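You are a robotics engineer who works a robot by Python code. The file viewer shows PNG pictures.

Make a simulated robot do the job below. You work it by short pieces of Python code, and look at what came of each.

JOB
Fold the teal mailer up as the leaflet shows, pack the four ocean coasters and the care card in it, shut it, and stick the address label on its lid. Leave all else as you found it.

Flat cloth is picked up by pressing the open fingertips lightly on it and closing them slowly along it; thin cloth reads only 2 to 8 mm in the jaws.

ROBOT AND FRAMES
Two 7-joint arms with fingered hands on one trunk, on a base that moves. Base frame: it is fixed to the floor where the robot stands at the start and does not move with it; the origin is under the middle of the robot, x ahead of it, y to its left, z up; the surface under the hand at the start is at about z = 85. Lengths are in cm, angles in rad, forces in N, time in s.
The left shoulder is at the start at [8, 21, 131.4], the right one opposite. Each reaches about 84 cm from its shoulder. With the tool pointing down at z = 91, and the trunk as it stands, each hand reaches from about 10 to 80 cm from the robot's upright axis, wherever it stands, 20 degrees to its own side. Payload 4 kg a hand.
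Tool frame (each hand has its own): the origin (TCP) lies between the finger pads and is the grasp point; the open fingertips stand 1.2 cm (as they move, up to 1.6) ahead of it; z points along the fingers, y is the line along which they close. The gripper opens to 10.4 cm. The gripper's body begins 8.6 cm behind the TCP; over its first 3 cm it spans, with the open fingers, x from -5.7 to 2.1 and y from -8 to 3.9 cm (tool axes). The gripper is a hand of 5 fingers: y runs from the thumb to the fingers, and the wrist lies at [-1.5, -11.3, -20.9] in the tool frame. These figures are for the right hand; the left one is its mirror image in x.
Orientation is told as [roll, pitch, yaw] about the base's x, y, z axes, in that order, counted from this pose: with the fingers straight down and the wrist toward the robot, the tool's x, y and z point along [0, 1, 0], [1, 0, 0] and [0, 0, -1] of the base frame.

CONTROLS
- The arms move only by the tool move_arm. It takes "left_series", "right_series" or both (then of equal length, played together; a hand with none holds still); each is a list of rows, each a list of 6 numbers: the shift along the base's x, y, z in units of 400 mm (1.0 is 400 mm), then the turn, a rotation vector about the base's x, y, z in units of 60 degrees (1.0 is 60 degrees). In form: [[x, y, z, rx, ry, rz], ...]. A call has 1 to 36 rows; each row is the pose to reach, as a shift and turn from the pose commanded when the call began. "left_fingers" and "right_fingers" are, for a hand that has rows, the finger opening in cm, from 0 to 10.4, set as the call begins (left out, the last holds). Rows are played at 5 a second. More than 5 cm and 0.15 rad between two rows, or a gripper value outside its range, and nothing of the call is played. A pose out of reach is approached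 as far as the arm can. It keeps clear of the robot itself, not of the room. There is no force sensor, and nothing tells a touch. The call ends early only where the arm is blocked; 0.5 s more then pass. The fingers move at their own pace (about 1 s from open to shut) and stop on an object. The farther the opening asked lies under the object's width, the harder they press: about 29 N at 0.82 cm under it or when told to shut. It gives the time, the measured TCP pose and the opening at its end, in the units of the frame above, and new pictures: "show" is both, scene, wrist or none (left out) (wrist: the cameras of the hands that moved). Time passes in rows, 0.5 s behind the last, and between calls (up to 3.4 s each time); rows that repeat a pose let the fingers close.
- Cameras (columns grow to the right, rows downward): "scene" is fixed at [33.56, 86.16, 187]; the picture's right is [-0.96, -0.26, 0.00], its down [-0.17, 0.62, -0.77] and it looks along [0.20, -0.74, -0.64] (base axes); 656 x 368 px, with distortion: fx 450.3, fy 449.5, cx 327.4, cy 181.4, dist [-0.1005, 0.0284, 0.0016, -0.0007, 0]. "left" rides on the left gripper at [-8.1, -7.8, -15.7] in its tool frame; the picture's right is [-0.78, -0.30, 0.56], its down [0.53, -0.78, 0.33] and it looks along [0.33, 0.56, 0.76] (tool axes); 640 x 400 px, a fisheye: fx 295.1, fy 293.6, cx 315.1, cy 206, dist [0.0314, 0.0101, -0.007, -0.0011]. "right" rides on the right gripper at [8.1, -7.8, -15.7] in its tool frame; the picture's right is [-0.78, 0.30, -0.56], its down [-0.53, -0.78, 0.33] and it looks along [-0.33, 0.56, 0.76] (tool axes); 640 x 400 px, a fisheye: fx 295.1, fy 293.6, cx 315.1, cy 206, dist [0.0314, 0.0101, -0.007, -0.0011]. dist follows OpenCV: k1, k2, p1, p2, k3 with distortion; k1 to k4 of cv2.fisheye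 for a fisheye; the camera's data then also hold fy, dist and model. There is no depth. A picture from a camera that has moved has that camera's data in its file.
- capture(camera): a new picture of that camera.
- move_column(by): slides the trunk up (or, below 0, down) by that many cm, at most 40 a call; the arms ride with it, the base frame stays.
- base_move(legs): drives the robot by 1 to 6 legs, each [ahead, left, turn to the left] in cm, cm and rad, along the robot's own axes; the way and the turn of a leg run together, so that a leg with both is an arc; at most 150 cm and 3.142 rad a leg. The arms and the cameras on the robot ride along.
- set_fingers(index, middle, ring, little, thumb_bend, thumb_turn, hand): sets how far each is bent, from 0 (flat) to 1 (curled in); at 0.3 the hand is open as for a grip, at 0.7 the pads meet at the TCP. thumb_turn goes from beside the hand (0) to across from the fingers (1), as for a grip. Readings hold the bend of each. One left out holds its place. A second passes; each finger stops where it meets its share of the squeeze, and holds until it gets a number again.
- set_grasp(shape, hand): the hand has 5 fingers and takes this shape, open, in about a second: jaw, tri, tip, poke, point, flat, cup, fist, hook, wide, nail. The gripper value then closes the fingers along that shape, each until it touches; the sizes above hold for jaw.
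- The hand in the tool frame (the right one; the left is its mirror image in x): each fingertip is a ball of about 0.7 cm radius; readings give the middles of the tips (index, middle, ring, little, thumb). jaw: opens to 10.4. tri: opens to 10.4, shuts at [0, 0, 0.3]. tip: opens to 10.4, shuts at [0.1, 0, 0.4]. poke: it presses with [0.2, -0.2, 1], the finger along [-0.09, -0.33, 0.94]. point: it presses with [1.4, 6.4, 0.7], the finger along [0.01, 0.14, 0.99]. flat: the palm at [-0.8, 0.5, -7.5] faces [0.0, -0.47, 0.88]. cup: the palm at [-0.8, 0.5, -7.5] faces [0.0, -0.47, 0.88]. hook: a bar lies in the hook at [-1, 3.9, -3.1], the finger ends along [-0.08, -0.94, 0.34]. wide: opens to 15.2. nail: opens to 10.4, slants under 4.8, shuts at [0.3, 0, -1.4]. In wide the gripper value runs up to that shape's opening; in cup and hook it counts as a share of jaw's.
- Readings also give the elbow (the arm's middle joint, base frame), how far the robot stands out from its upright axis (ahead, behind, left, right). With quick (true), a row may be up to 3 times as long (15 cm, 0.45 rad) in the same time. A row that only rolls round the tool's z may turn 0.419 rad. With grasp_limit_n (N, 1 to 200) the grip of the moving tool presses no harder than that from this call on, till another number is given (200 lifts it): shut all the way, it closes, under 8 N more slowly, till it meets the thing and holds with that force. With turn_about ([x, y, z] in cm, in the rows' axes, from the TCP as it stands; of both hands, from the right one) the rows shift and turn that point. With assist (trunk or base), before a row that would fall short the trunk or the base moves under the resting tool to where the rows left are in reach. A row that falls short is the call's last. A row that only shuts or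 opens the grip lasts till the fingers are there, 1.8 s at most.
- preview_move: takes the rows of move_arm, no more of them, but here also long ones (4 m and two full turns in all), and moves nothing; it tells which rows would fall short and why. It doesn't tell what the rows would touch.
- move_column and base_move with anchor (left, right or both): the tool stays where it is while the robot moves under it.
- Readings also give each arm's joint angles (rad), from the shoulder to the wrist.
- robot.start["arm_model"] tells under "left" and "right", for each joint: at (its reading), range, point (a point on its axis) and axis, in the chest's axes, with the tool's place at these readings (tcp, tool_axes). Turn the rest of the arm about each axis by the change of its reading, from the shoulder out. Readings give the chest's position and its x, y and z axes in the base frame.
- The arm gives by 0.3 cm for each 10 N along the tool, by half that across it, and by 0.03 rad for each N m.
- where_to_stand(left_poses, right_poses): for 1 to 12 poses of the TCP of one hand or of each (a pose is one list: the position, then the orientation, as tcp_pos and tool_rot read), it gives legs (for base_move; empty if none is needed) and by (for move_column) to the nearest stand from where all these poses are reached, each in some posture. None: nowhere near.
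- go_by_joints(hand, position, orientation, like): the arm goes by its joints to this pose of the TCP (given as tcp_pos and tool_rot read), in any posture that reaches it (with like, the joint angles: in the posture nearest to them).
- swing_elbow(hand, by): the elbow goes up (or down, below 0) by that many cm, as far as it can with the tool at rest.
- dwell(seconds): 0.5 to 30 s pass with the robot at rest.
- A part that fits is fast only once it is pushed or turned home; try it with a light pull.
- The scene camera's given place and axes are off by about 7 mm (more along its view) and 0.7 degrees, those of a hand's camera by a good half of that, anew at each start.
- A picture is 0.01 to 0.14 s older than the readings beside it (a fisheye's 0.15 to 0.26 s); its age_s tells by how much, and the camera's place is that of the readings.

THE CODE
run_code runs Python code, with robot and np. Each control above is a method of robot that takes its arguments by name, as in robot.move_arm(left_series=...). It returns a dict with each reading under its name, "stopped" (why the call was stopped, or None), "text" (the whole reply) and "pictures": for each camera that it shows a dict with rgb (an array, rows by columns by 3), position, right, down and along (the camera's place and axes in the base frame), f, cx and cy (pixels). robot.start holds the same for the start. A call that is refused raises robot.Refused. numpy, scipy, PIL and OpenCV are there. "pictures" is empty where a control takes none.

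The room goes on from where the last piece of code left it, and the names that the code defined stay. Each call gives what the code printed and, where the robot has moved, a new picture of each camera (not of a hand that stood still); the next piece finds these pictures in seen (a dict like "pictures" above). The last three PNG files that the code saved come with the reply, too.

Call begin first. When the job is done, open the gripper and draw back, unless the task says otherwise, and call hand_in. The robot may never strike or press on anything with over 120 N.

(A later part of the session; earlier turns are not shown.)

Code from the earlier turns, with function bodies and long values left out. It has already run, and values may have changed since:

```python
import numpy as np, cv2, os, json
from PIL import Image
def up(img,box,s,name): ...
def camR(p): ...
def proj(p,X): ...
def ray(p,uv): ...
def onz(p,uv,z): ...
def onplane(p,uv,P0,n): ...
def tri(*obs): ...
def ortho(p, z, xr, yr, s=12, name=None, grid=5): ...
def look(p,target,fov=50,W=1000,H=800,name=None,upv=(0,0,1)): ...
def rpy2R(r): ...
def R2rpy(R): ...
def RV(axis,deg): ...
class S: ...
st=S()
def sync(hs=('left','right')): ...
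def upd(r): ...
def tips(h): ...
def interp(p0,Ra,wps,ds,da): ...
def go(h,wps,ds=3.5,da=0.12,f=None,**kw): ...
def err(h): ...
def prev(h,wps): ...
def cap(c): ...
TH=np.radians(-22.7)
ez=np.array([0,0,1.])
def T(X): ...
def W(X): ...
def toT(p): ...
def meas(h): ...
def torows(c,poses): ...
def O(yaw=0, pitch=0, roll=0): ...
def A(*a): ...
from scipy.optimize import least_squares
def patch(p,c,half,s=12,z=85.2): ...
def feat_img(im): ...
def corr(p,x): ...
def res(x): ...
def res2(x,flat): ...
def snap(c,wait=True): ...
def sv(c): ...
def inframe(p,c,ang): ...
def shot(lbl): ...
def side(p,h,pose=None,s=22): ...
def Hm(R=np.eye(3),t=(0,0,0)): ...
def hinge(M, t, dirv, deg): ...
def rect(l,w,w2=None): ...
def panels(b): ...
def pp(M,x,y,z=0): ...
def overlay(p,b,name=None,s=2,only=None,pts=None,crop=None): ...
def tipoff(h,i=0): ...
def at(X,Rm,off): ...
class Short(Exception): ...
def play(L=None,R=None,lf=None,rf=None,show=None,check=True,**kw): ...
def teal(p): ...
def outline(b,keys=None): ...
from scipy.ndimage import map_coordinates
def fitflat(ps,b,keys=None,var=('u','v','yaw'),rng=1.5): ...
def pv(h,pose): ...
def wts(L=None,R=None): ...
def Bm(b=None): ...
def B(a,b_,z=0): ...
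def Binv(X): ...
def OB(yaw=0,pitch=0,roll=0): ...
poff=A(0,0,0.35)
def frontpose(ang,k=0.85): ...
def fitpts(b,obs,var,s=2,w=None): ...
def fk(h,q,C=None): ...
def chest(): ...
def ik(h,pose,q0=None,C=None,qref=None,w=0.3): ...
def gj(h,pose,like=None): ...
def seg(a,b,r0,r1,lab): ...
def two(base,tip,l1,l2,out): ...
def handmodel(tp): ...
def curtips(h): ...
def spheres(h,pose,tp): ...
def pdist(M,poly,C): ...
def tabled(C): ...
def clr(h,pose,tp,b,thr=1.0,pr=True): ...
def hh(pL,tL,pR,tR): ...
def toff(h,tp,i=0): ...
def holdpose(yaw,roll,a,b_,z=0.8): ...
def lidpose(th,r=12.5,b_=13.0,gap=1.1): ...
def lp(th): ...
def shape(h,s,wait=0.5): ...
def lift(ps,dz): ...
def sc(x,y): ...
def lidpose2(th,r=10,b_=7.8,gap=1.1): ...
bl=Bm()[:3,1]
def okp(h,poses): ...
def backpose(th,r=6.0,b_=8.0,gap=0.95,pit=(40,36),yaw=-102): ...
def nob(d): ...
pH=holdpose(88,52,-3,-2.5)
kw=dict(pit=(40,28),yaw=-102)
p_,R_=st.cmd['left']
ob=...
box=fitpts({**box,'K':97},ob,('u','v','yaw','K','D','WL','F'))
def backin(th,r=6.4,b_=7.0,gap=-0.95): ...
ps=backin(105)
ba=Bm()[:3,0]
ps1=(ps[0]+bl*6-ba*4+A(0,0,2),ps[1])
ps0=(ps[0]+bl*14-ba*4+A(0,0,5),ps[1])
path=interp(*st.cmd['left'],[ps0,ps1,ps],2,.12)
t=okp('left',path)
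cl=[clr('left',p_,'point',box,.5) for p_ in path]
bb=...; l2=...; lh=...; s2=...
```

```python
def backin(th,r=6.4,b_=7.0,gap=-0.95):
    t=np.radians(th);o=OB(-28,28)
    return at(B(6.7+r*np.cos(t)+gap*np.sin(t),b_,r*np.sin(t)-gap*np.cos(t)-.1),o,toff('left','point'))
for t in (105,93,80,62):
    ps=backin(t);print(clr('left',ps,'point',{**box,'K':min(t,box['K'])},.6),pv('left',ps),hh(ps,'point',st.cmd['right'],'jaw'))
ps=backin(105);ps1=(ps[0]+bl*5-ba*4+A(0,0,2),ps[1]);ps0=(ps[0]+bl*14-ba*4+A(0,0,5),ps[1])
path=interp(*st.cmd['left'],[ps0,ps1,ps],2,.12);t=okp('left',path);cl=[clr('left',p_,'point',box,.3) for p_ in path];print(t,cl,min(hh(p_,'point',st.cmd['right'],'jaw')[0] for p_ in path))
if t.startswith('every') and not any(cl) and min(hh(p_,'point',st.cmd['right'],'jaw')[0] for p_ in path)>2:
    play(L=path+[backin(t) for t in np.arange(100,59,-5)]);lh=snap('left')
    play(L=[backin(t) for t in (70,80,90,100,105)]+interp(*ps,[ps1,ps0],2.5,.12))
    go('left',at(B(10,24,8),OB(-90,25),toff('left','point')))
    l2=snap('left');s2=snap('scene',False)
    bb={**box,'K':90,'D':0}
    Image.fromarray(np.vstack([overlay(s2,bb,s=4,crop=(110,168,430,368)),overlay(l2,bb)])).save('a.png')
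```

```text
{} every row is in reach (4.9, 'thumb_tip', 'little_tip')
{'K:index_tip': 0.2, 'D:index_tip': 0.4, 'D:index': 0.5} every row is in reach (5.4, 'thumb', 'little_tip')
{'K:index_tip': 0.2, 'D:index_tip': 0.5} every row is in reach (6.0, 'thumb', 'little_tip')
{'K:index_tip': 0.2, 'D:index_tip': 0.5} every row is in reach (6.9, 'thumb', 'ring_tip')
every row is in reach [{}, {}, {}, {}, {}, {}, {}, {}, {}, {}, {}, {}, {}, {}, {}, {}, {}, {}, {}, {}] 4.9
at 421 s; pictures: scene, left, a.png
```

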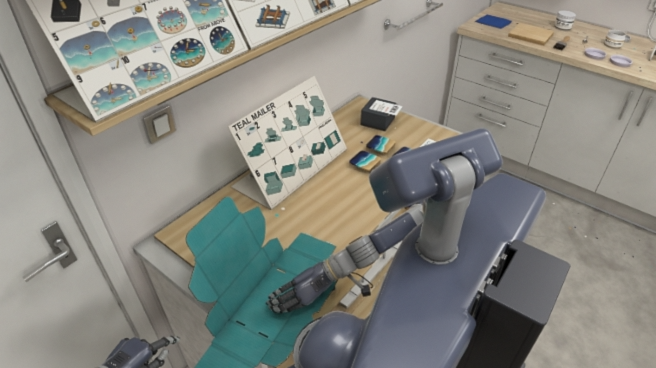

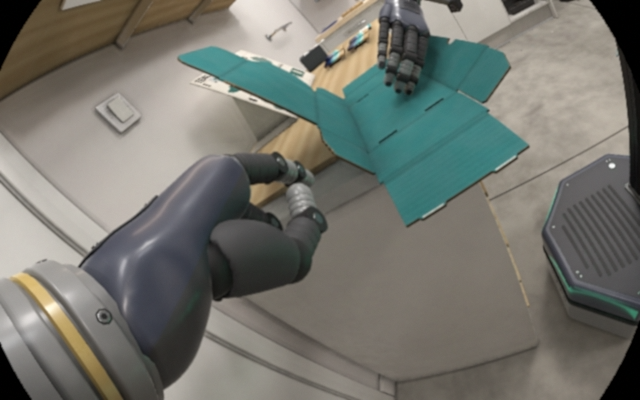

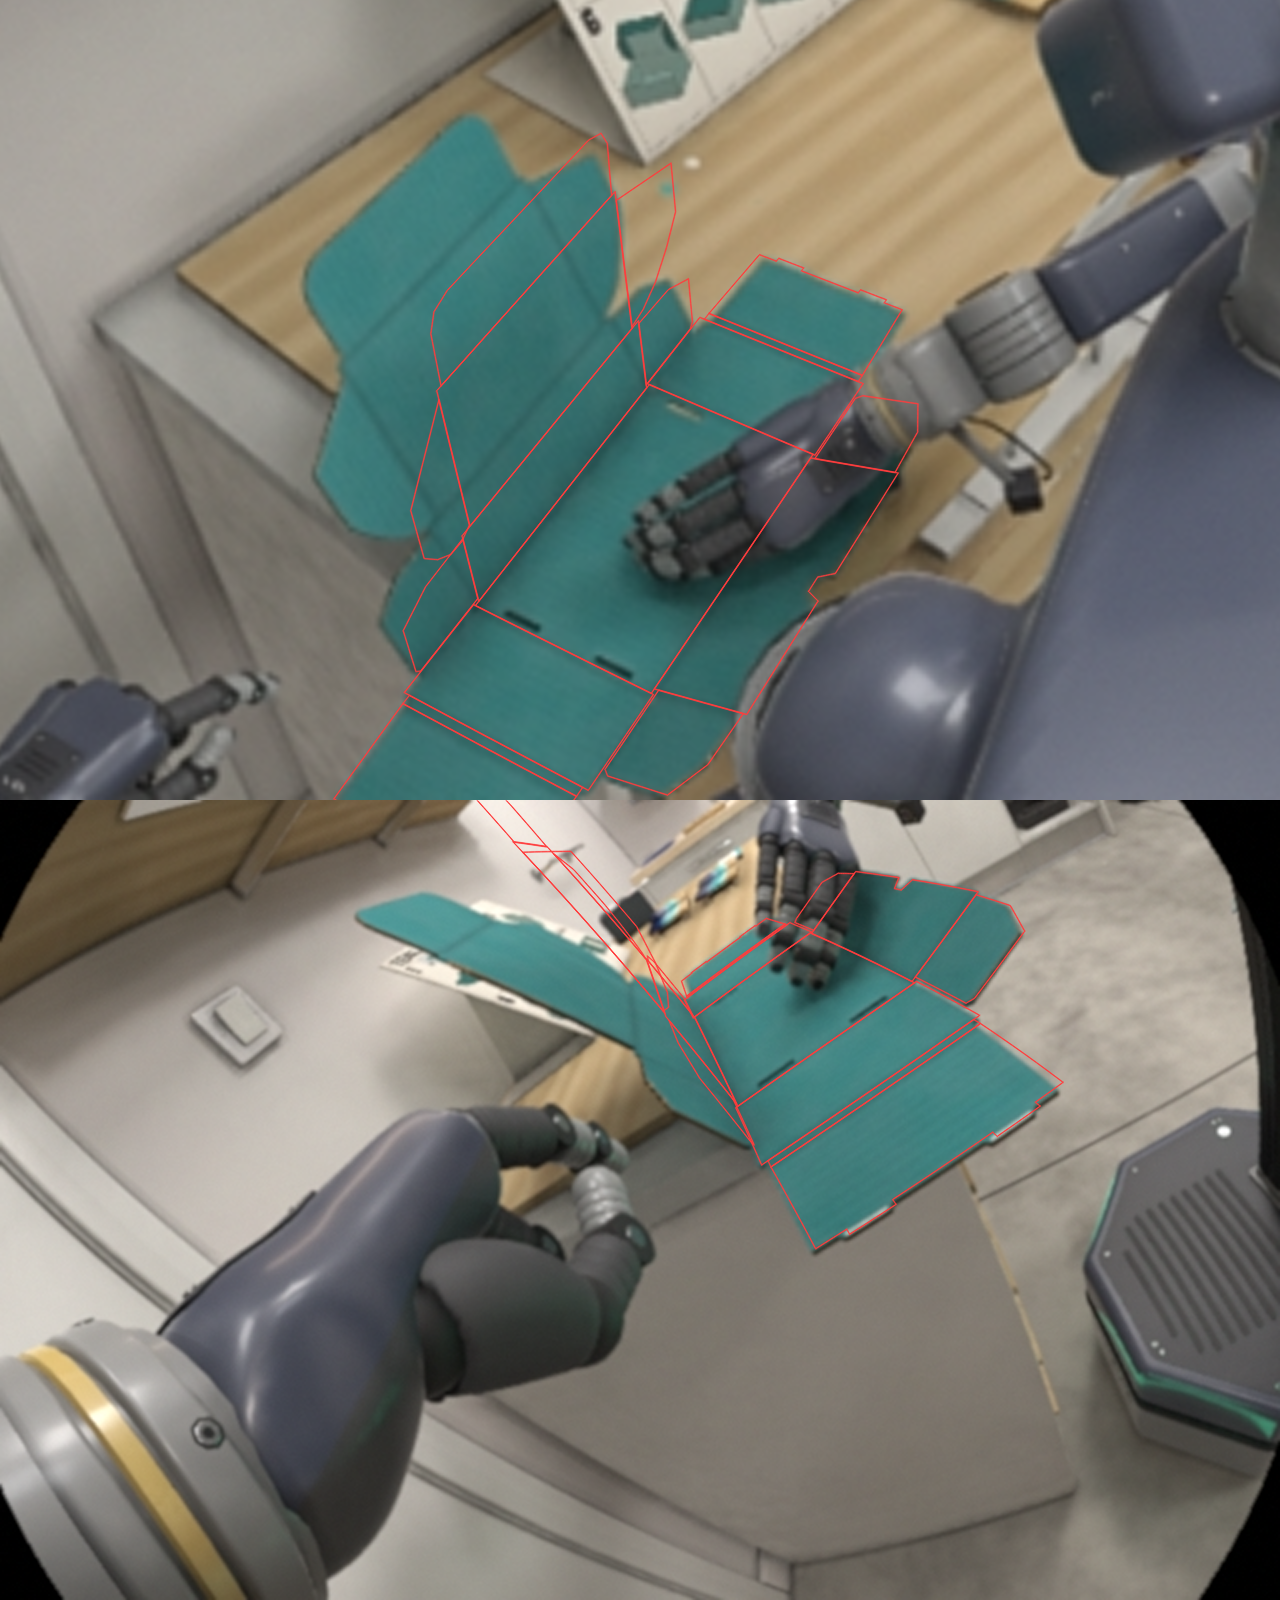

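```python
box.update(K=70,D=0);bl=Bm()[:3,1];ba=Bm()[:3,0]
def foldback(top):
    kw=dict(pit=(40,28),yaw=-102)
    ps=backpose(52,**kw)
    go('left',[(ps[0]+bl*9+A(0,0,3),ps[1]),(ps[0]+bl*3,ps[1]),ps],ds=2)
    play(L=[backpose(t,**kw) for t in np.linspace(60,top,15)])
    upd(robot.dwell(seconds=2))
    lh=snap('left')
    play(L=[backpose(t,**kw) for t in np.arange(top-6,70,-8)])
    p_,R_=st.cmd['left'];go('left',(p_+bl*10+A(0,0,5),R_));return lh
lh=foldback(125)
s2=snap('scene');l2=snap('left',False)
bb={**box,'K':90}
Image.fromarray(np.vstack([overlay(s2,bb,s=4,crop=(110,168,430,368)),overlay(l2,bb)])).save('a.png')
```

```text
at 439 s; pictures: scene, left, a.png
```

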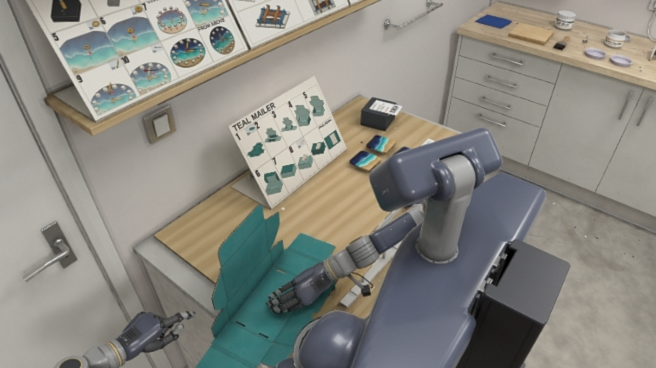

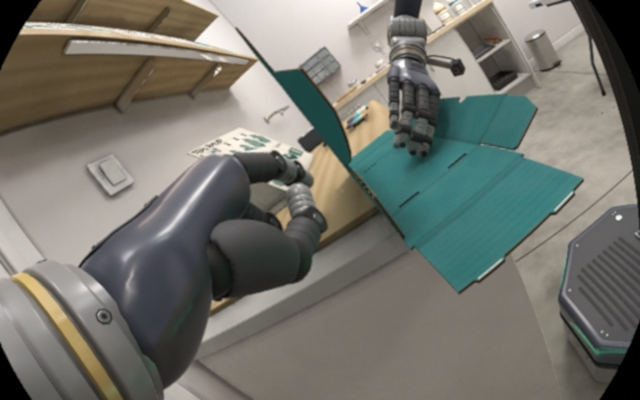

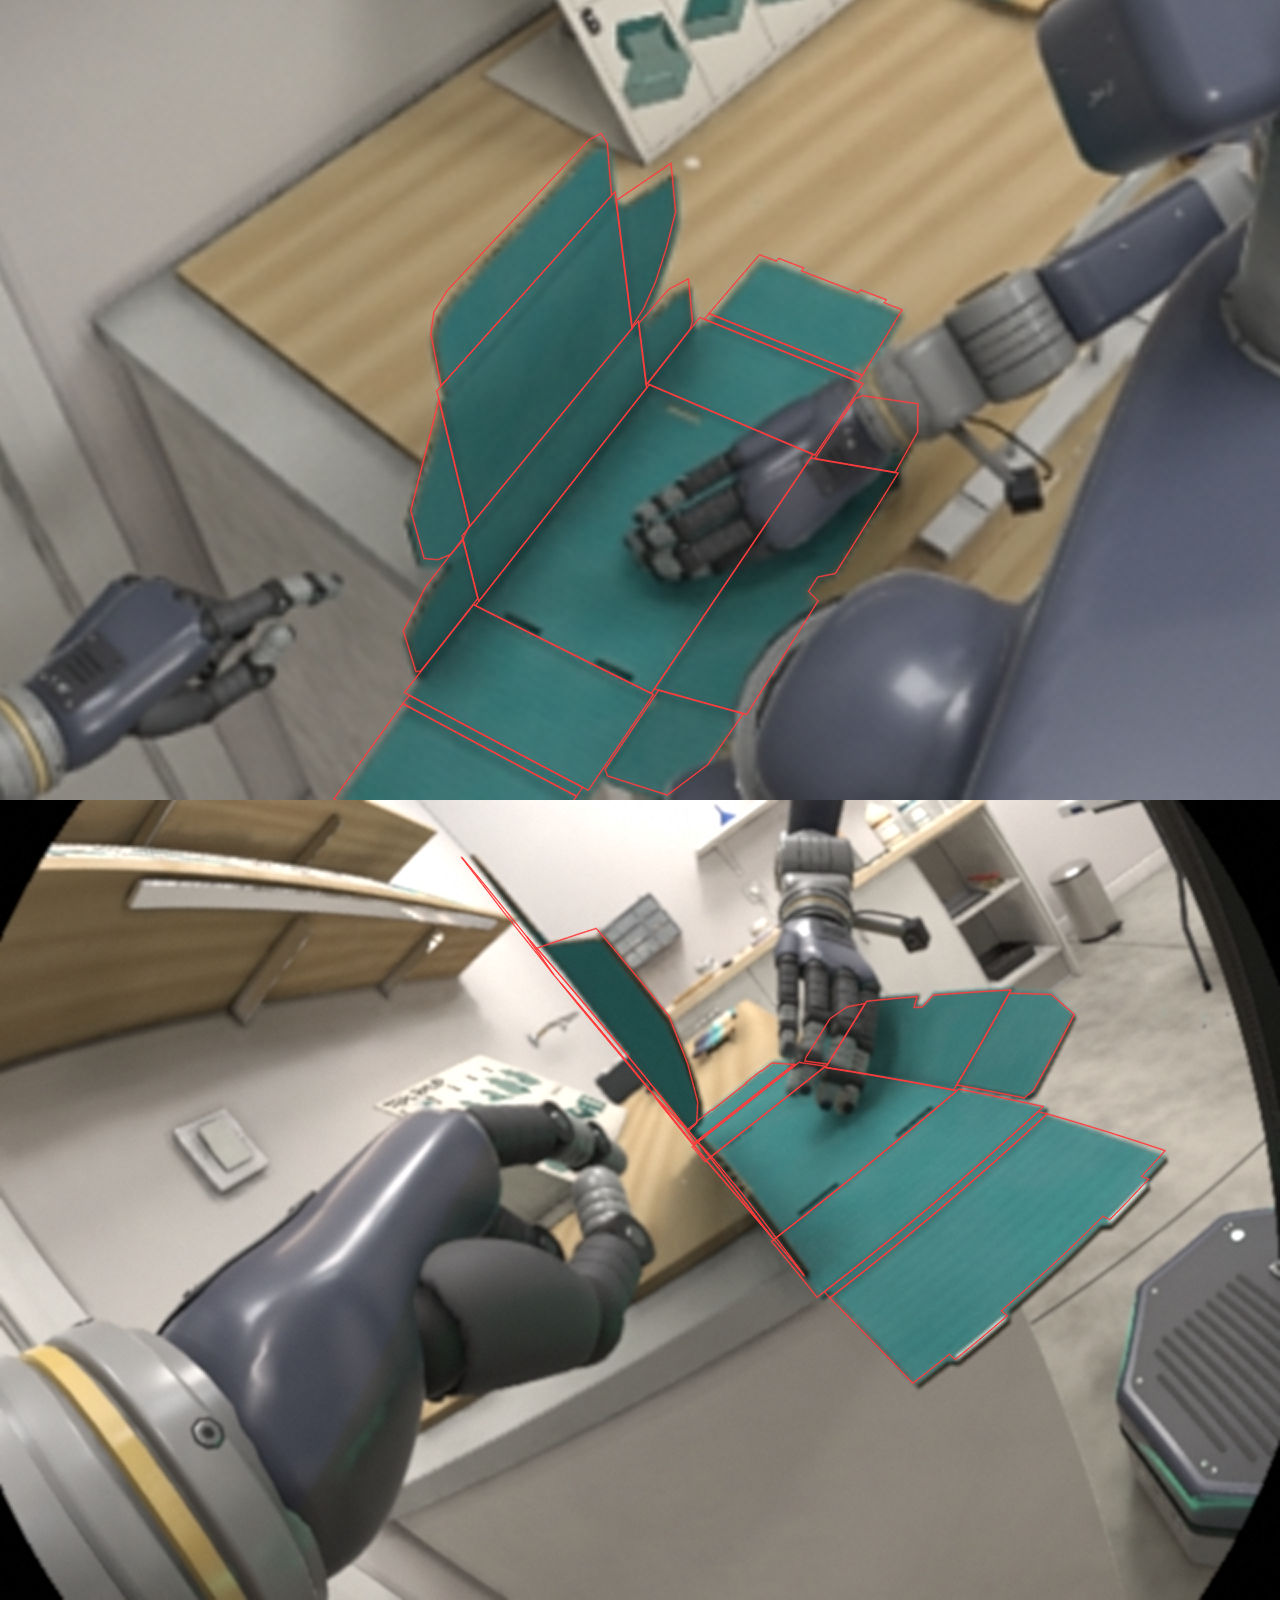

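```python
box.update(K=90,D=0)
p_,R_=st.cmd['right'];go('right',[(p_+A(0,0,3),R_),(p_+A(-4,-4,12),R_)],ds=2)
go('right',(A(46,18,108),O(45,15)))
go('left',[lift(st.cmd['left'],8),(A(48,68,106),O(-40,10))])
def basemove(du,dv,dth=0):
    hd=st.r['robot x, y, heading'][2]-TH;d=RV((0,0,1),-np.degrees(hd))@A(du,dv,0)
    r=upd(robot.base_move(legs=[[float(d[0]),float(d[1]),float(np.radians(dth))]]));sync()
    print('base',T(A(*r['robot x, y, heading'][:2],0))[:2],np.degrees(r['robot x, y, heading'][2]-TH).round(1))
def column(by):
    upd(robot.move_column(by=by));sync();print('chest z',st.r['chest position'][2])
column(6);basemove(-10,-3)
shape('left','jaw')
go('left',(A(44,60,102),O(-30,15)));go('right',(A(44,24,104),O(40,15)))
r1=snap('right');l1=snap('left',False)
Image.fromarray(np.vstack([overlay(r1,box),overlay(l1,box)])).save('a.png')
print(st.r['left_joint angles'],T(st.r['left_elbow']),st.r['right_joint angles'],T(st.r['right_elbow']))
```

```text
chest z 123.69
base [ 0.28 38.96] 0.4
[1.354, 0.581, -1.141, 2.176, 0.953, -1.415, -0.216] [10.07 75.92 98.29] [1.258, 0.855, -1.264, 2.178, 1.093, -1.26, -0.044] [ 13.95  -3.63 103.55]
at 461 s; pictures: scene, right, left, a.png
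```

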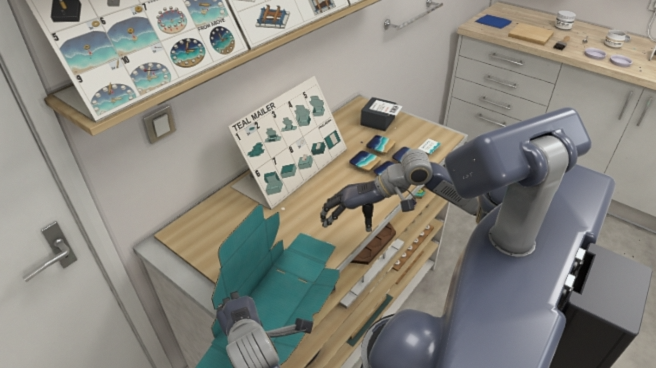

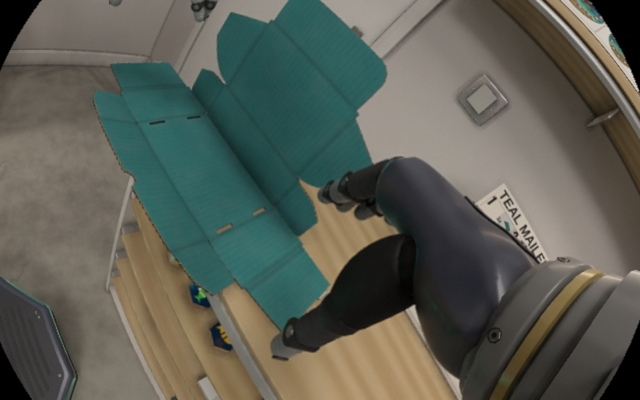

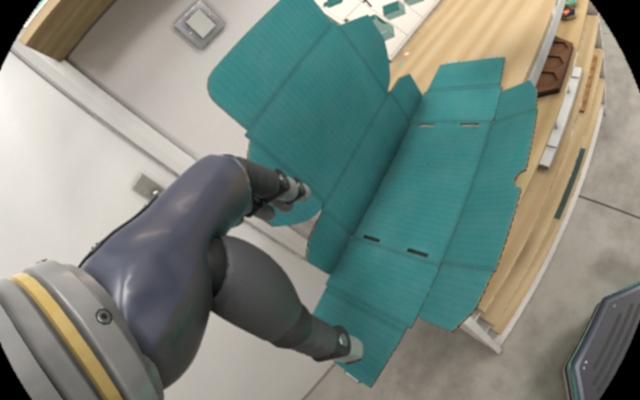

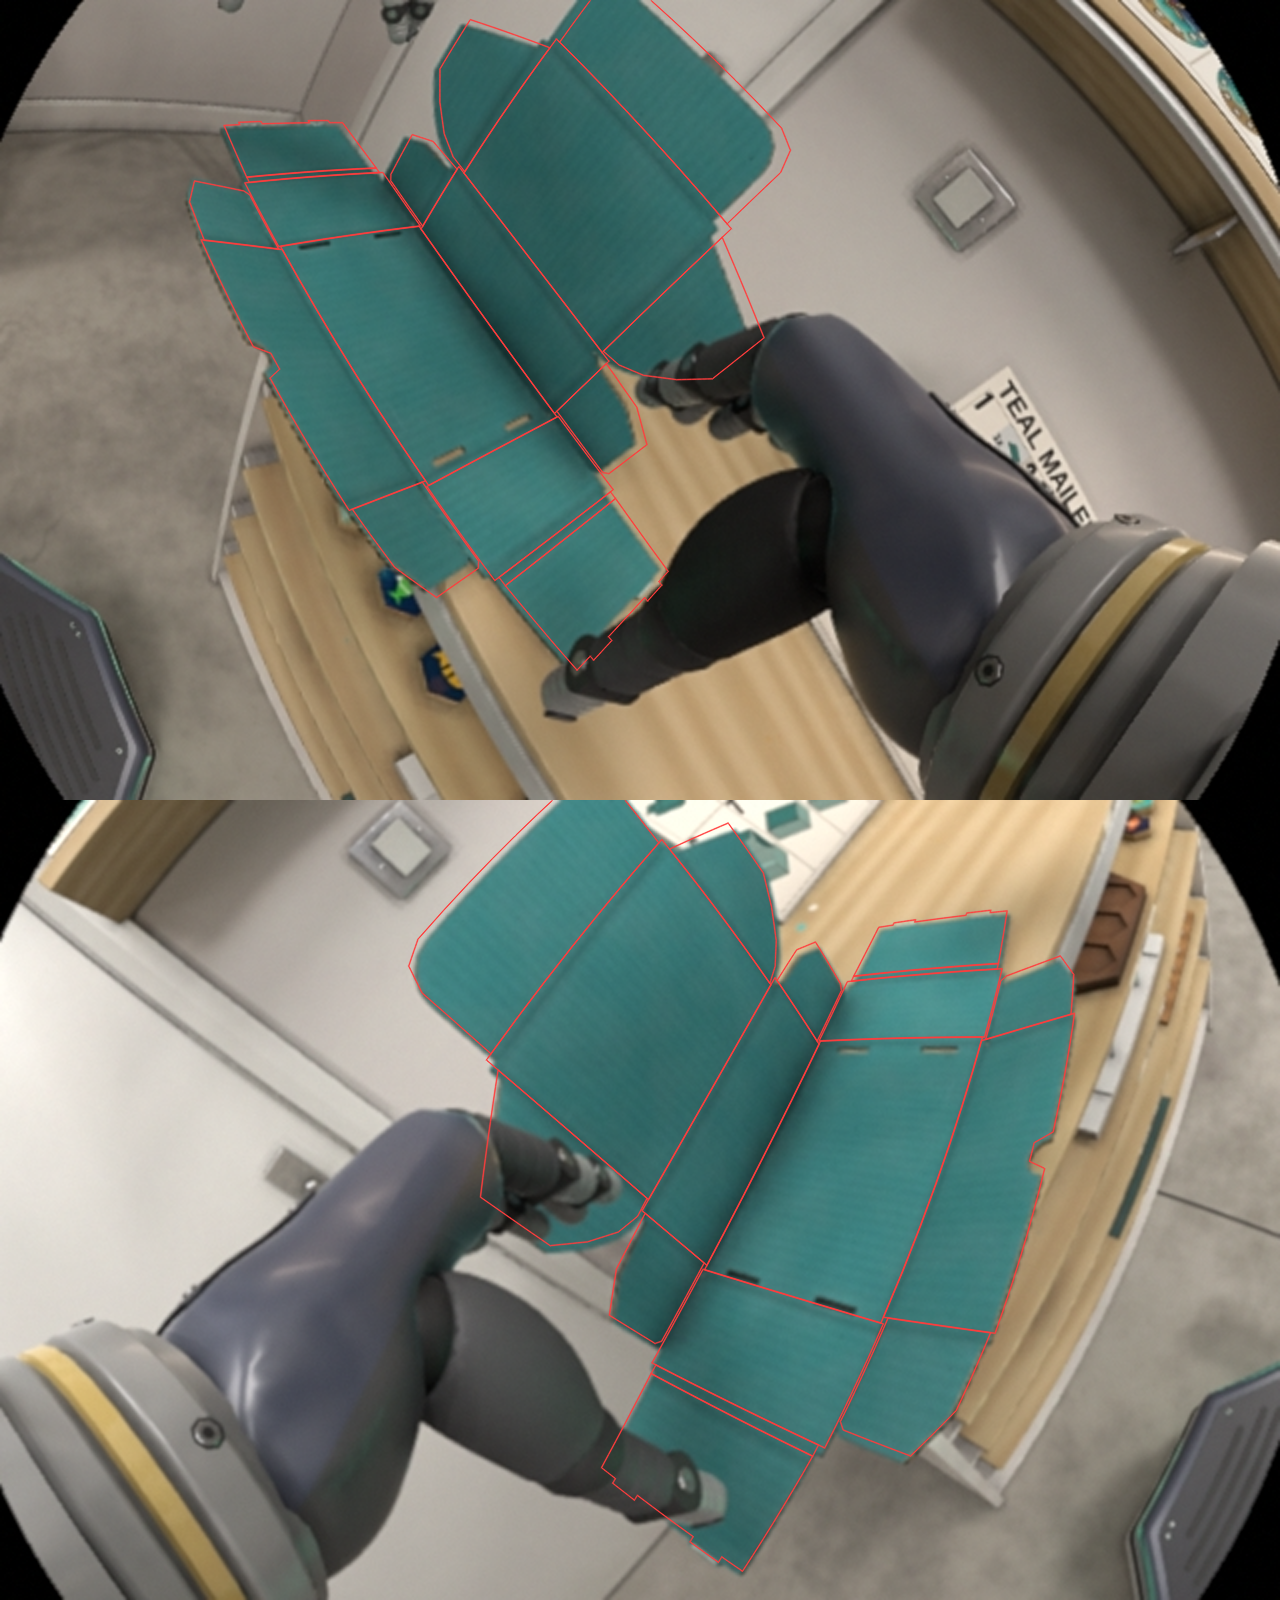

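```python
TK=0.22
def free_edges(k,poly):
    P=np.array(poly,float);ar=np.sum(P[:,0]*np.roll(P[:,1],-1)-np.roll(P[:,0],-1)*P[:,1]);out=[]
    if k in('base','K','L1','R1','D'):return out
    for a_,b_ in zip(P,np.roll(P,-1,0)):
        if a_[0]==0 and b_[0]==0: continue
        L=np.linalg.norm(b_-a_)
        if L<1.2: continue
        t=(b_-a_)/L;n=A(t[1],-t[0])*np.sign(ar)
        if k=='F' and abs(t[0])>.9: continue
        for s in np.arange(0.5,L-0.3,0.9): out.append((a_+t*s,t,n))
    return out
def handmask(p):
    m=np.zeros(p['rgb'].shape[:2],np.uint8)
    for h,(pose,tp) in p.get('hands',{}).items():
        C,r,l=spheres(h,pose,tp)
        for c,rr in zip(C,r):
            d=np.linalg.norm(c-p['position'])
            if d<4: continue
            uv=proj(p,c)
            if np.abs(uv).max()<3000: cv2.circle(m,(int(uv[0]),int(uv[1])),int((rr+.5)/d*p['f']*1.25)+2,1,-1)
    return m
_snap=snap
def snap(c,wait=True):
    p=_snap(c,wait);p['hands']={h:(meas(h),curtips(h)) for h in('left','right')};return p
def autofit(ps,b,var,Rs=(12,7,4,3),keys=None,pw=0.03):
    b=dict(b);b0=dict(b);pre=[(p,teal(p),handmask(p)) for p in ps]
    for Rp in Rs:
        Pn=panels(b);ob=[]
        for p,g,hm in pre:
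            for k,(M,poly) in Pn.items():
                if keys and k not in keys: continue
                fe=free_edges(k,poly)
                if not fe: continue
                sd=(p['position']-M[:3,3])@M[:3,2];z=0 if sd>0 else -TK
                Q=np.array([np.r_[e[0],z,1] for e in fe]);Tt=np.array([np.r_[e[1],0,0] for e in fe]);Nn=np.array([np.r_[e[2],0,0] for e in fe])
                u0=proj(p,(Q@M.T)[:,:3]);ut=proj(p,((Q+.2*Tt)@M.T)[:,:3])-u0;un=proj(p,((Q+.2*Nn)@M.T)[:,:3])-u0
                for q,u_,t_,n_ in zip(Q,u0,ut,un):
                    nn=A(t_[1],-t_[0])/(np.linalg.norm(t_)+1e-9)
                    if abs(nn@n_)<0.08: continue
                    nn*=np.sign(nn@n_);ss=np.arange(-Rp,Rp+.1,.5);uv=u_+ss[:,None]*nn
                    if uv.min()<1 or uv[:,0].max()>g.shape[1]-2 or uv[:,1].max()>g.shape[0]-2: continue
                    if hm[uv[:,1].astype(int),uv[:,0].astype(int)].any(): continue
                    pr=map_coordinates(g,[uv[:,1],uv[:,0]],order=1)
                    if pr[:2].mean()<0.3 or pr[-2:].mean()>0.15 or p['rgb'][int(uv[-1,1]),int(uv[-1,0])].max()<12: continue
                    mid=(pr[:2].mean()+max(pr[-2:].mean(),-.1))/2;i=np.argmax(pr<mid)
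                    if i==0: continue
                    ob.append((id(p),k,q,nn,uv[i-1]+(uv[i]-uv[i-1])*(pr[i-1]-mid)/(pr[i-1]-pr[i])))
        grp={}
        for o_ in ob: grp.setdefault(o_[:2],[]).append(o_)
        grp={k:[np.array([o_[j] for o_ in v]) for j in (2,3,4)] for k,v in grp.items()};pid={id(p):p for p in ps}
        def f(x):
            bb=dict(b);bb.update(zip(var,x));Pn=panels(bb)
            r=[((proj(pid[i],(Q@Pn[k][0].T)[:,:3])-U)*N).sum(1) for (i,k),(Q,N,U) in grp.items()]
            return np.r_[np.concatenate(r),(x-[b0[k] for k in var])*pw]
        s=least_squares(f,[b[k] for k in var],loss='cauchy',f_scale=max(1,Rp/4));b.update({k:round(float(v),2) for k,v in zip(var,s.x)})
    cnt={}
    for o_ in ob:cnt[o_[1]]=cnt.get(o_[1],0)+1
    print({k:b[k] for k in var},cnt,np.median(np.abs(s.fun)).round(2));return b
r1=snap('right');l1=snap('left',False);s1=snap('scene',False)
box=autofit([r1,l1,s1],box,('u','v','yaw','F','K','D','WL','WR','U','KL','KR','FL','FR','L'))
MF=panels(box)['F'][0];oL=OB(0,60)
pg=at(pp(MF,5.4,-5.8,-0.1),oL,poff);pa=(pg[0]-oL[:,2]*6,oL)
print(okp('left',interp(*st.cmd['left'],[lift(pa,10),pa,pg],3,.12)))
```

```text
{'u': 53.1, 'v': 44.75, 'yaw': 9.79, 'F': 20.92, 'K': 106.66, 'D': -22.7, 'WL': 5.03, 'WR': -12.31, 'U': 7.2, 'KL': -3.87, 'KR': -6.54, 'FL': -3.72, 'FR': -0.29, 'L': -3.47} {'F': 46, 'FL': 20, 'FR': 34, 'KL': 16, 'KR': 14, 'L': 9, 'L2': 39, 'R': 7, 'R2': 58, 'WL': 13, 'WR': 26, 'U': 70} 0.51
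left hand would fall short: row 7 (row 7: the arm would meet the robot's body; short by 0.7 cm and 0.052 rad; another posture of the arm reaches the last pose; with assist the robot looks for a place
at 466 s; pictures: scene
```

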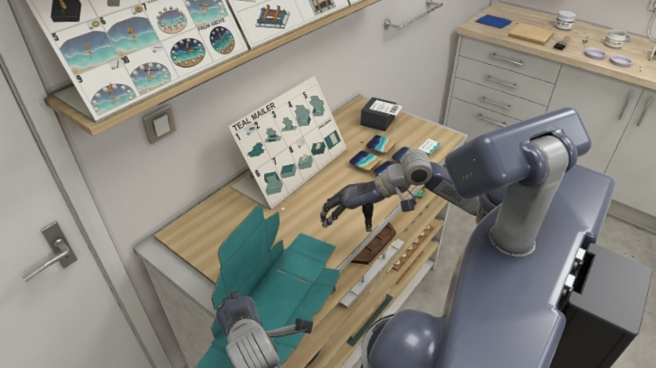

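```python
_pan=panels
def panels(b):
    sc_=b.get('sc',100)/100;hz=b.get('hz',0)/10
    global hinge
    def hinge(M,t,dirv,deg):
        d=A(*dirv,0);R=np.array([d,np.cross(ez,d),ez]).T
        return M@Hm(R,(t[0]*sc_,t[1]*sc_,-hz))@Hm(RV((0,1,0),-deg))@Hm(t=(0,0,hz))
    Pn=_pan(b)
    if 'tilt' in b or 'tilt2' in b:
        M0=Pn['base'][0];G=M0@Hm(RV((1,0,0),b.get('tilt',0))@RV((0,1,0),b.get('tilt2',0)))@np.linalg.inv(M0)
        Pn={k:(G@M,poly) for k,(M,poly) in Pn.items()}
    return {k:(M,[(x*sc_,y*sc_) for x,y in poly]) for k,(M,poly) in Pn.items()}
box.update(K=91,D=0,WL=20,WR=0,U=0,KL=0,KR=0,FL=0,FR=0,L=-2,sc=99.3,hz=1.1)
b2=autofit([r1,l1,s1],box,('u','v','yaw','F','K','D','WL','L','sc','hz'))
b3=autofit([r1,l1,s1],{**box,'hz':1.1},('u','v','yaw','F','K','D','WL','L','sc'))
box=b3
MF=panels(box)['F'][0]
for yw,pt in ((0,55),(-20,58),(-35,60)):
    oL=RV(Bm()[:3,1],-pt)@OB(yw,0)
    pg=at(pp(MF,5.4,-5.8,-0.1),oL,poff);pa=(pg[0]-oL[:,2]*4.5,oL)
    print(yw,okp('left',interp(*st.cmd['left'],[lift(pa,8),pa,pg],3,.12)))
oL=OB(-25,60);pg=at(pp(MF,5.4,-5.8,-0.1),oL,poff);pa=(pg[0]-oL[:,2]*4.5,oL)
print(okp('left',interp(*st.cmd['left'],[lift(pa,8),pa,pg],3,.12)))
```

```text
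{'u': 52.98, 'v': 44.67, 'yaw': 10.05, 'F': 20.06, 'K': 88.08, 'D': 3.34, 'WL': 18.5, 'L': -2.68, 'sc': 99.32, 'hz': 2.77} {'F': 44, 'FL': 26, 'FR': 35, 'KL': 26, 'KR': 25, 'L': 7, 'L2': 38, 'R': 7, 'R2': 58, 'WL': 29, 'WR': 36, 'U': 72} 0.41
{'u': 52.93, 'v': 44.66, 'yaw': 10.1, 'F': 20.52, 'K': 89.79, 'D': 1.34, 'WL': 17.7, 'L': -2.29, 'sc': 98.85} {'F': 44, 'FL': 26, 'FR': 35, 'KL': 26, 'KR': 25, 'L': 7, 'L2': 37, 'R': 7, 'R2': 59, 'WL': 29, 'WR': 36, 'U': 72} 0.39
0 every row is in reach
-20 every row is in reach
-35 every row is in reach
every row is in reach
at 469 s; pictures: scene
```

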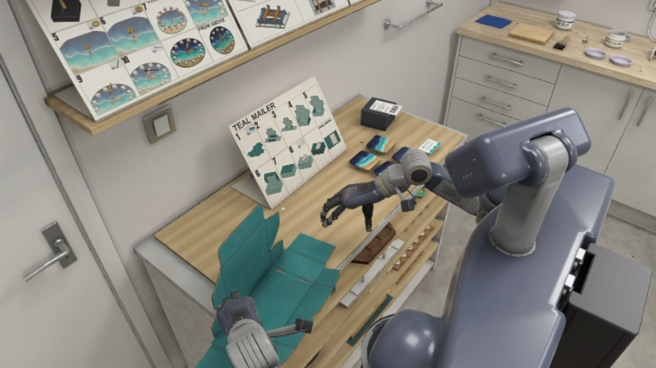

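```python
box.update(sc=99.2,hz=2.0);box=autofit([r1,l1,s1],box,('u','v','yaw','F','K','D','WL','L'))
MF=panels(box)['F'][0];oL=OB(0,57)
pg=at(pp(MF,5.4,-5.8,-0.1),oL,poff);pa=(pg[0]-oL[:,2]*4.5,oL)
go('right',(A(46,12,106),O(40,15)))
go('left',[lift(pa,8),pa],f=4);go('left',pg,ds=1.2)
play(L=[pg]*3,lf=0,grasp_limit_n=28);print(st.r['left_gripper_width'],[Binv(t) for t in tips('left')],st.r['left_joint angles'])
def carry(h,b0,b1,n,dz=0):
    G0=Hm(st.cmd[h][1],st.cmd[h][0]);rel=np.linalg.inv(Bm(b0))@G0;out=[]
    for s in np.linspace(0,1,n+1)[1:]:
        bb={k:b0[k]+(b1[k]-b0[k])*s for k in('u','v','yaw','z')};G=Bm(bb)@rel;out.append((G[:3,3]+A(0,0,dz*min(1,4*s,4*(1-s))),G[:3,:3]))
    return out
b1={**box,'u':56,'v':35,'yaw':-12}
play(L=carry('left',box,b1,24,0.2));box=b1
r1=snap('right');s1=snap('scene',False);l1=snap('left',False)
box=autofit([r1,s1],{**box,'L':0},('u','v','yaw','F'))
Image.fromarray(np.vstack([overlay(r1,box),overlay(s1,box,s=4,crop=(110,168,430,368))])).save('a.png')
```

```text
{'u': 52.96, 'v': 44.67, 'yaw': 10.08, 'F': 20.32, 'K': 88.9, 'D': 2.49, 'WL': 18.02, 'L': -2.57} {'F': 44, 'FL': 26, 'FR': 34, 'KL': 26, 'KR': 25, 'L': 7, 'L2': 38, 'R': 7, 'R2': 58, 'WL': 29, 'WR': 36, 'U': 72} 0.43
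Traceback (most recent call last):
  File "code73", line 6, in <module>
    go('left',[lift(pa,8),pa],f=4);go('left',pg,ds=1.2)
    ~~^^^^^^^^^^^^^^^^^^^^^^^^^^^^
  File "code4", line 52, in go
    r=play(L=s,lf=f,**kw) if h=='left' else play(R=s,rf=f,**kw)
      ~~~~^^^^^^^^^^^^^^^
  File "code23", line 13, in play
    if 'fall short' in t: raise Short(t)
                          ^^^^^^^^^^^^^^
Short: left hand would fall short: row 7 (row 7: the arm would meet the robot's body; short by 0.8 cm and 0.052 rad; another posture of the arm reaches the last pose; with assist the robot looks for a place from which the rows are in reach)
left fingertips at the last pose, as now bent (base frame): [[55.0, 28.5, 95.3], [55.6, 30.1, 95.4], [55.6, 31.8, 95.7], [54.3, 33.7, 96.5], [48.8, 30.5, 85.6]]
at 473 s; pictures: scene, right
```

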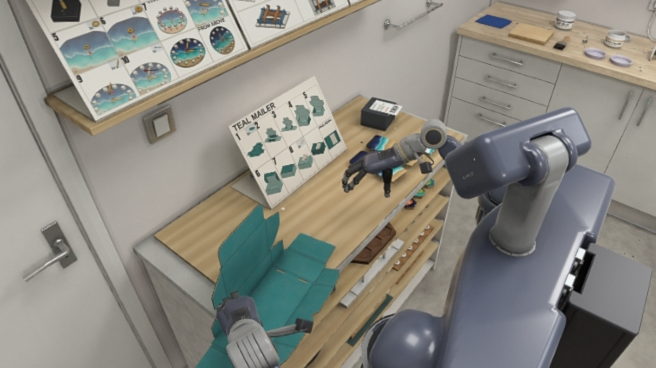

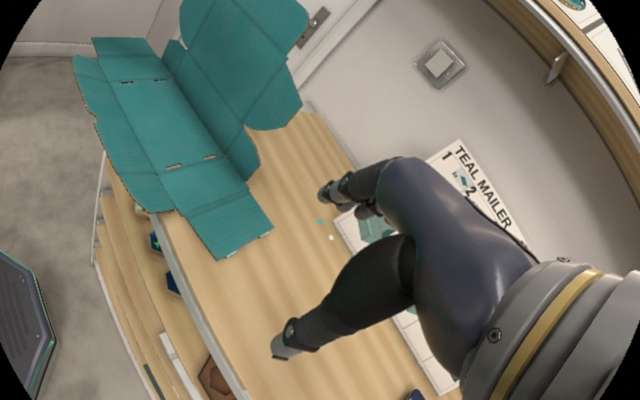

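```python
basemove(-7,0)
o0=OB(0,57);oL=RV(o0[:,1],-15)@o0;print(oL[:,2]@Bm()[:3,:3])
pg=at(pp(MF,5.4,-5.8,-0.1),oL,poff);pa=(pg[0]-oL[:,2]*4.5,oL)
go('left',[lift(pa,8),pa],f=4);l0=snap('left');r0=snap('right',False)
box=autofit([r0,l0],box,('u','v','yaw'));MF=panels(box)['F'][0];pg=at(pp(MF,5.4,-5.8,-0.1),oL,poff)
go('left',pg,ds=1.2)
play(L=[pg]*3,lf=0,grasp_limit_n=28);print(st.r['left_gripper_width'],[Binv(t) for t in tips('left')],st.r['left_joint angles'])
def carry(h,b0,b1,n,dz=0):
    G0=Hm(st.cmd[h][1],st.cmd[h][0]);rel=np.linalg.inv(Bm(b0))@G0;out=[]
    for s in np.linspace(0,1,n+1)[1:]:
        bb={k:b0[k]+(b1[k]-b0[k])*s for k in('u','v','yaw','z')};G=Bm(bb)@rel;out.append((G[:3,3]+A(0,0,dz*min(1,4*s,4*(1-s))),G[:3,:3]))
    return out
b1={**box,'u':56,'v':35,'yaw':-12}
play(L=carry('left',box,b1,24,0.2));box=b1
r1=snap('right');s1=snap('scene',False);l1=snap('left',False)
box=autofit([r1,s1],{**box,'L':0},('u','v','yaw','F'))
Image.fromarray(np.vstack([overlay(r1,box),overlay(s1,box,s=4,crop=(110,168,430,368))])).save('a.png')
```

```text
base [-6.09 38.85] 0.2
[ 0.81 -0.26 -0.53]
{'u': 52.67, 'v': 44.86, 'yaw': 10.03} {'F': 23, 'FR': 24, 'KL': 10, 'KR': 24, 'L': 2, 'L2': 17, 'R': 16, 'R2': 43, 'WL': 11, 'WR': 38, 'U': 36} 0.53
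0.02 [array([-11.23,   5.01,   2.47]), array([-11.02,   6.71,   2.24]), array([-11.02,   8.35,   2.24]), array([-11.77,  10.12,   2.43]), array([-11.96,   5.64,   1.47])] [-0.084, -0.374, -0.279, 1.634, 0.632, 0.511, -0.562]
{'u': 57.3, 'v': 37.22, 'yaw': -12.56, 'F': -98.31} {'F': 8, 'L': 6, 'L2': 10, 'R': 9, 'R2': 10, 'WL': 8, 'U': 23, 'FR': 10, 'KL': 1, 'KR': 4, 'WR': 1} 0.95
at 491 s; pictures: scene, right, left, a.png
```

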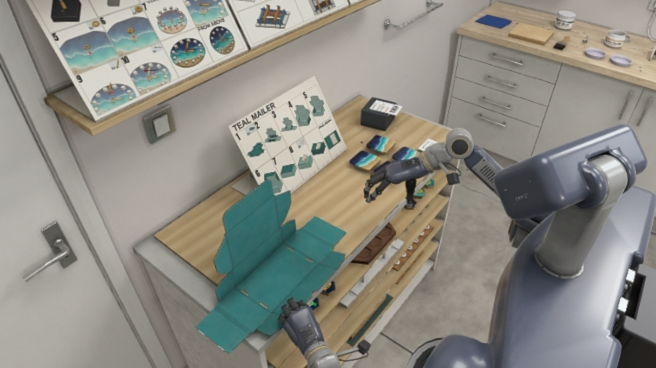

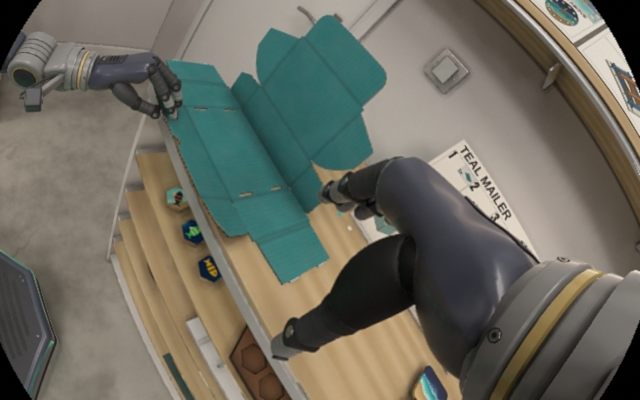

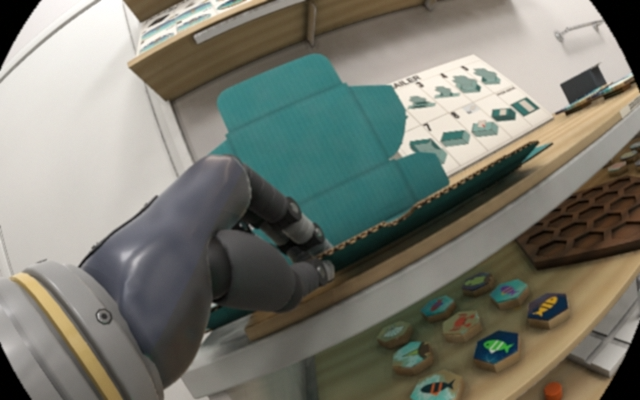

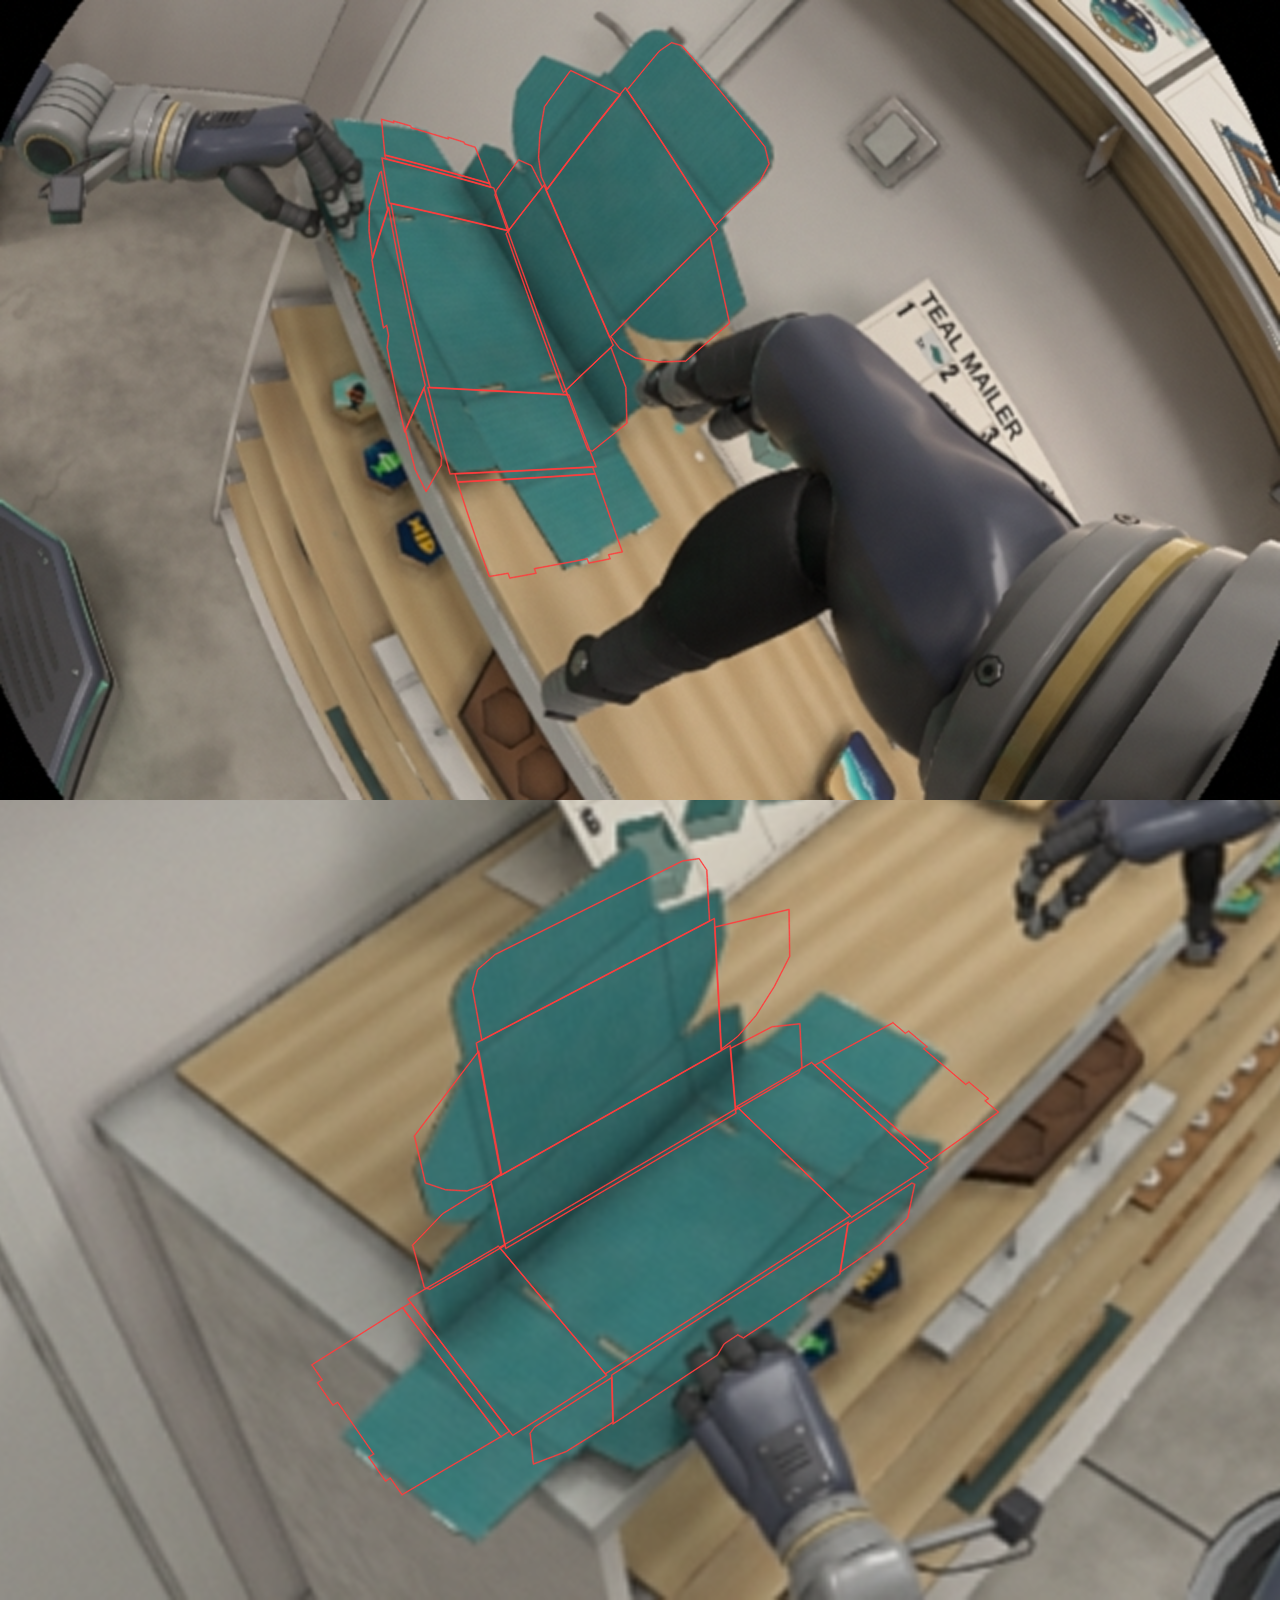

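```python
box.update(u=57.5,v=37,yaw=3,F=20,L=0)
ob=[(s1,'base',(3.55,9.75),sc(537,497)),(s1,'base',(-3.55,9.75),sc(613,548)),(s1,'R2',(7,6.15),sc(822,192)),(s1,'L2',(7,6.15),sc(478,740)),(r1,'base',(-3.55,-9.75),(491,388))]
box=fitpts(box,ob,('u','v','yaw'))
box=autofit([r1,s1,l1],box,('u','v','yaw','F','K','D'),Rs=(7,4,3))
print([Binv(t) for t in tips('left')],st.r['left_joint angles'],T(st.r['left_elbow']))
for roll in (5,12):
  for a_ in (0,0.8):
    oH=RV(Bm()[:3,1],-roll)@OB(90,10);ps=at(B(a_,-4,.85),oH,toff('right','poke'))
    print(roll,a_,nob(clr('right',ps,'poke',{**box,'F':124},1.3)),pv('right',ps))
```

```text
{'u': 57.5, 'v': 37.35, 'yaw': 1.08} [0.2 0.8 0.6 0.8 0.8]
{'u': 57.42, 'v': 37.48, 'yaw': 1.37, 'F': 22.0, 'K': 84.16, 'D': 5.42} {'F': 29, 'FR': 30, 'KL': 20, 'KR': 18, 'L': 5, 'L2': 38, 'R': 12, 'R2': 54, 'WL': 35, 'WR': 41, 'U': 80, 'FL': 8} 0.54
[array([-11.48,   5.27,   2.42]), array([-10.91,   6.64,   2.32]), array([-10.28,   8.38,   2.13]), array([-10.71,  10.26,   2.31]), array([-11.92,   5.86,   1.5 ])] [-0.869, -0.162, 0.517, 1.487, -0.166, 0.328, 0.384] [-3.51 64.37 94.38]
5 0 {'base:index': 1.2, 'F:thumb_tip': 1.0, 'F:thumb': 0.3, 'F:index': 0.5, 'FR:thumb': 0.8} every row is in reach
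5 0.8 {'base:index': 1.2, 'F:thumb': 1.0, 'F:index': 1.3, 'D:palm': 1.3} every row is in reach
12 0 {'base:index': 1.2, 'F:thumb_tip': 0.6, 'F:thumb': -0.4, 'F:index': -0.2, 'FR:thumb': 0.3} every row is in reach
12 0.8 {'base:index': 1.2, 'F:thumb_tip': 1.3, 'F:thumb': 0.4, 'F:index': 0.6, 'FR:thumb': 0.9} every row is in reach
at 491 s; pictures: scene
```

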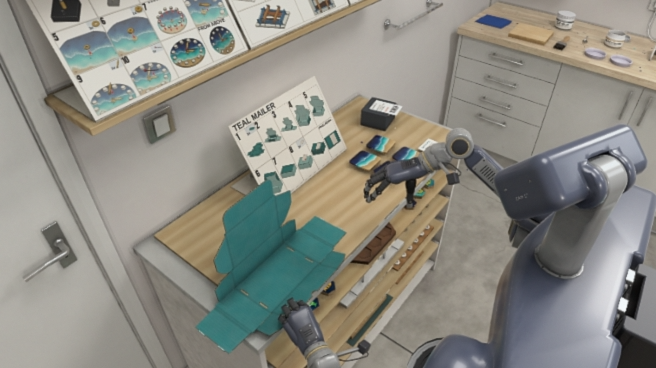

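```python
p_,R_=st.cmd['left'];go('left',(p_+A(-3.0,-0.6,0),R_),ds=0.6)
shape('right','poke');offR=toff('right','poke')
r1=snap('right');s1=snap('scene',False)
box=autofit([r1,s1],{**box,'u':box['u']-3,'v':box['v']-.6,'K':88,'D':2},('u','v','yaw'))
def pinpose(a_=0.8,b_=-4,z=.85,roll=5,yaw=90,pitch=10,h='right'):
    return at(B(a_,b_,z),RV(Bm()[:3,1],-roll)@OB(yaw,pitch),toff(h,'poke'))
ps=pinpose();ps1=(ps[0]-Bm()[:3,0]*3+A(0,0,8),ps[1])
path=interp(*st.cmd['right'],[ps1,lift(ps,1.5)],3,.12);print([clr('right',p_,'poke',box,.5) for p_ in path],min(hh(st.cmd['left'],'shut',p_,'poke')[0] for p_ in path))
play(R=path);go('right',lift(ps,-0.45),ds=.6);print(err('right'))
piv=B(0.8,-4,0);dy=-13-box['yaw'];pl,Rl=st.cmd['left'];pr_,Rr_=st.cmd['right'];pc=pl+Rl@poff
Ls=[];Rs_=[]
for s in np.linspace(0,1,13)[1:]:
    G=RV(ez,dy*s);Ls.append(at(piv+G@(pc-piv),Rl,poff));Rs_.append((piv+G@(pr_-piv),G@Rr_))
play(L=Ls,R=Rs_)
c=piv+RV(ez,dy)@(B(0,0,0)-piv);box.update(u=c[0],v=c[1],yaw=-13)
r1=snap('right');s1=snap('scene',False);l1=snap('left',False)
box=autofit([r1,s1,l1],box,('u','v','yaw','F'))
print([Binv(t) for t in tips('left')],st.r['left_joint angles'])
Image.fromarray(np.vstack([overlay(r1,box),overlay(s1,box,s=4,crop=(110,168,430,368))])).save('a.png')
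```

```text
{'u': 54.71, 'v': 36.55, 'yaw': 0.32} {'FR': 20, 'KL': 20, 'KR': 18, 'L': 5, 'L2': 36, 'R': 5, 'R2': 32, 'WL': 32, 'WR': 17, 'U': 33, 'F': 9, 'FL': 8} 0.54
[{}, {}, {}, {}, {}, {}, {}, {}, {}, {}, {}, {}] 12.5
(array([0.07, 0.06, 0.38]), array([ 0.24,  0.04, -0.2 ]))
{'u': 56.45, 'v': 36.86, 'yaw': -7.51, 'F': 19.23} {'FL': 10, 'KL': 17, 'L': 5, 'L2': 48, 'WL': 34, 'U': 68, 'F': 21, 'FR': 25, 'R': 10, 'R2': 14, 'WR': 10, 'KR': 10} 0.86
[array([-12.07,   5.81,   2.43]), array([-11.46,   7.43,   2.29]), array([-11.26,   8.98,   2.21]), array([-11.89,  11.  ,   2.4 ]), array([-12.56,   6.48,   1.37])] [-0.951, -0.211, 0.618, 1.508, -0.223, 0.346, 0.483]
at 503 s; pictures: scene, right, left, a.png
```

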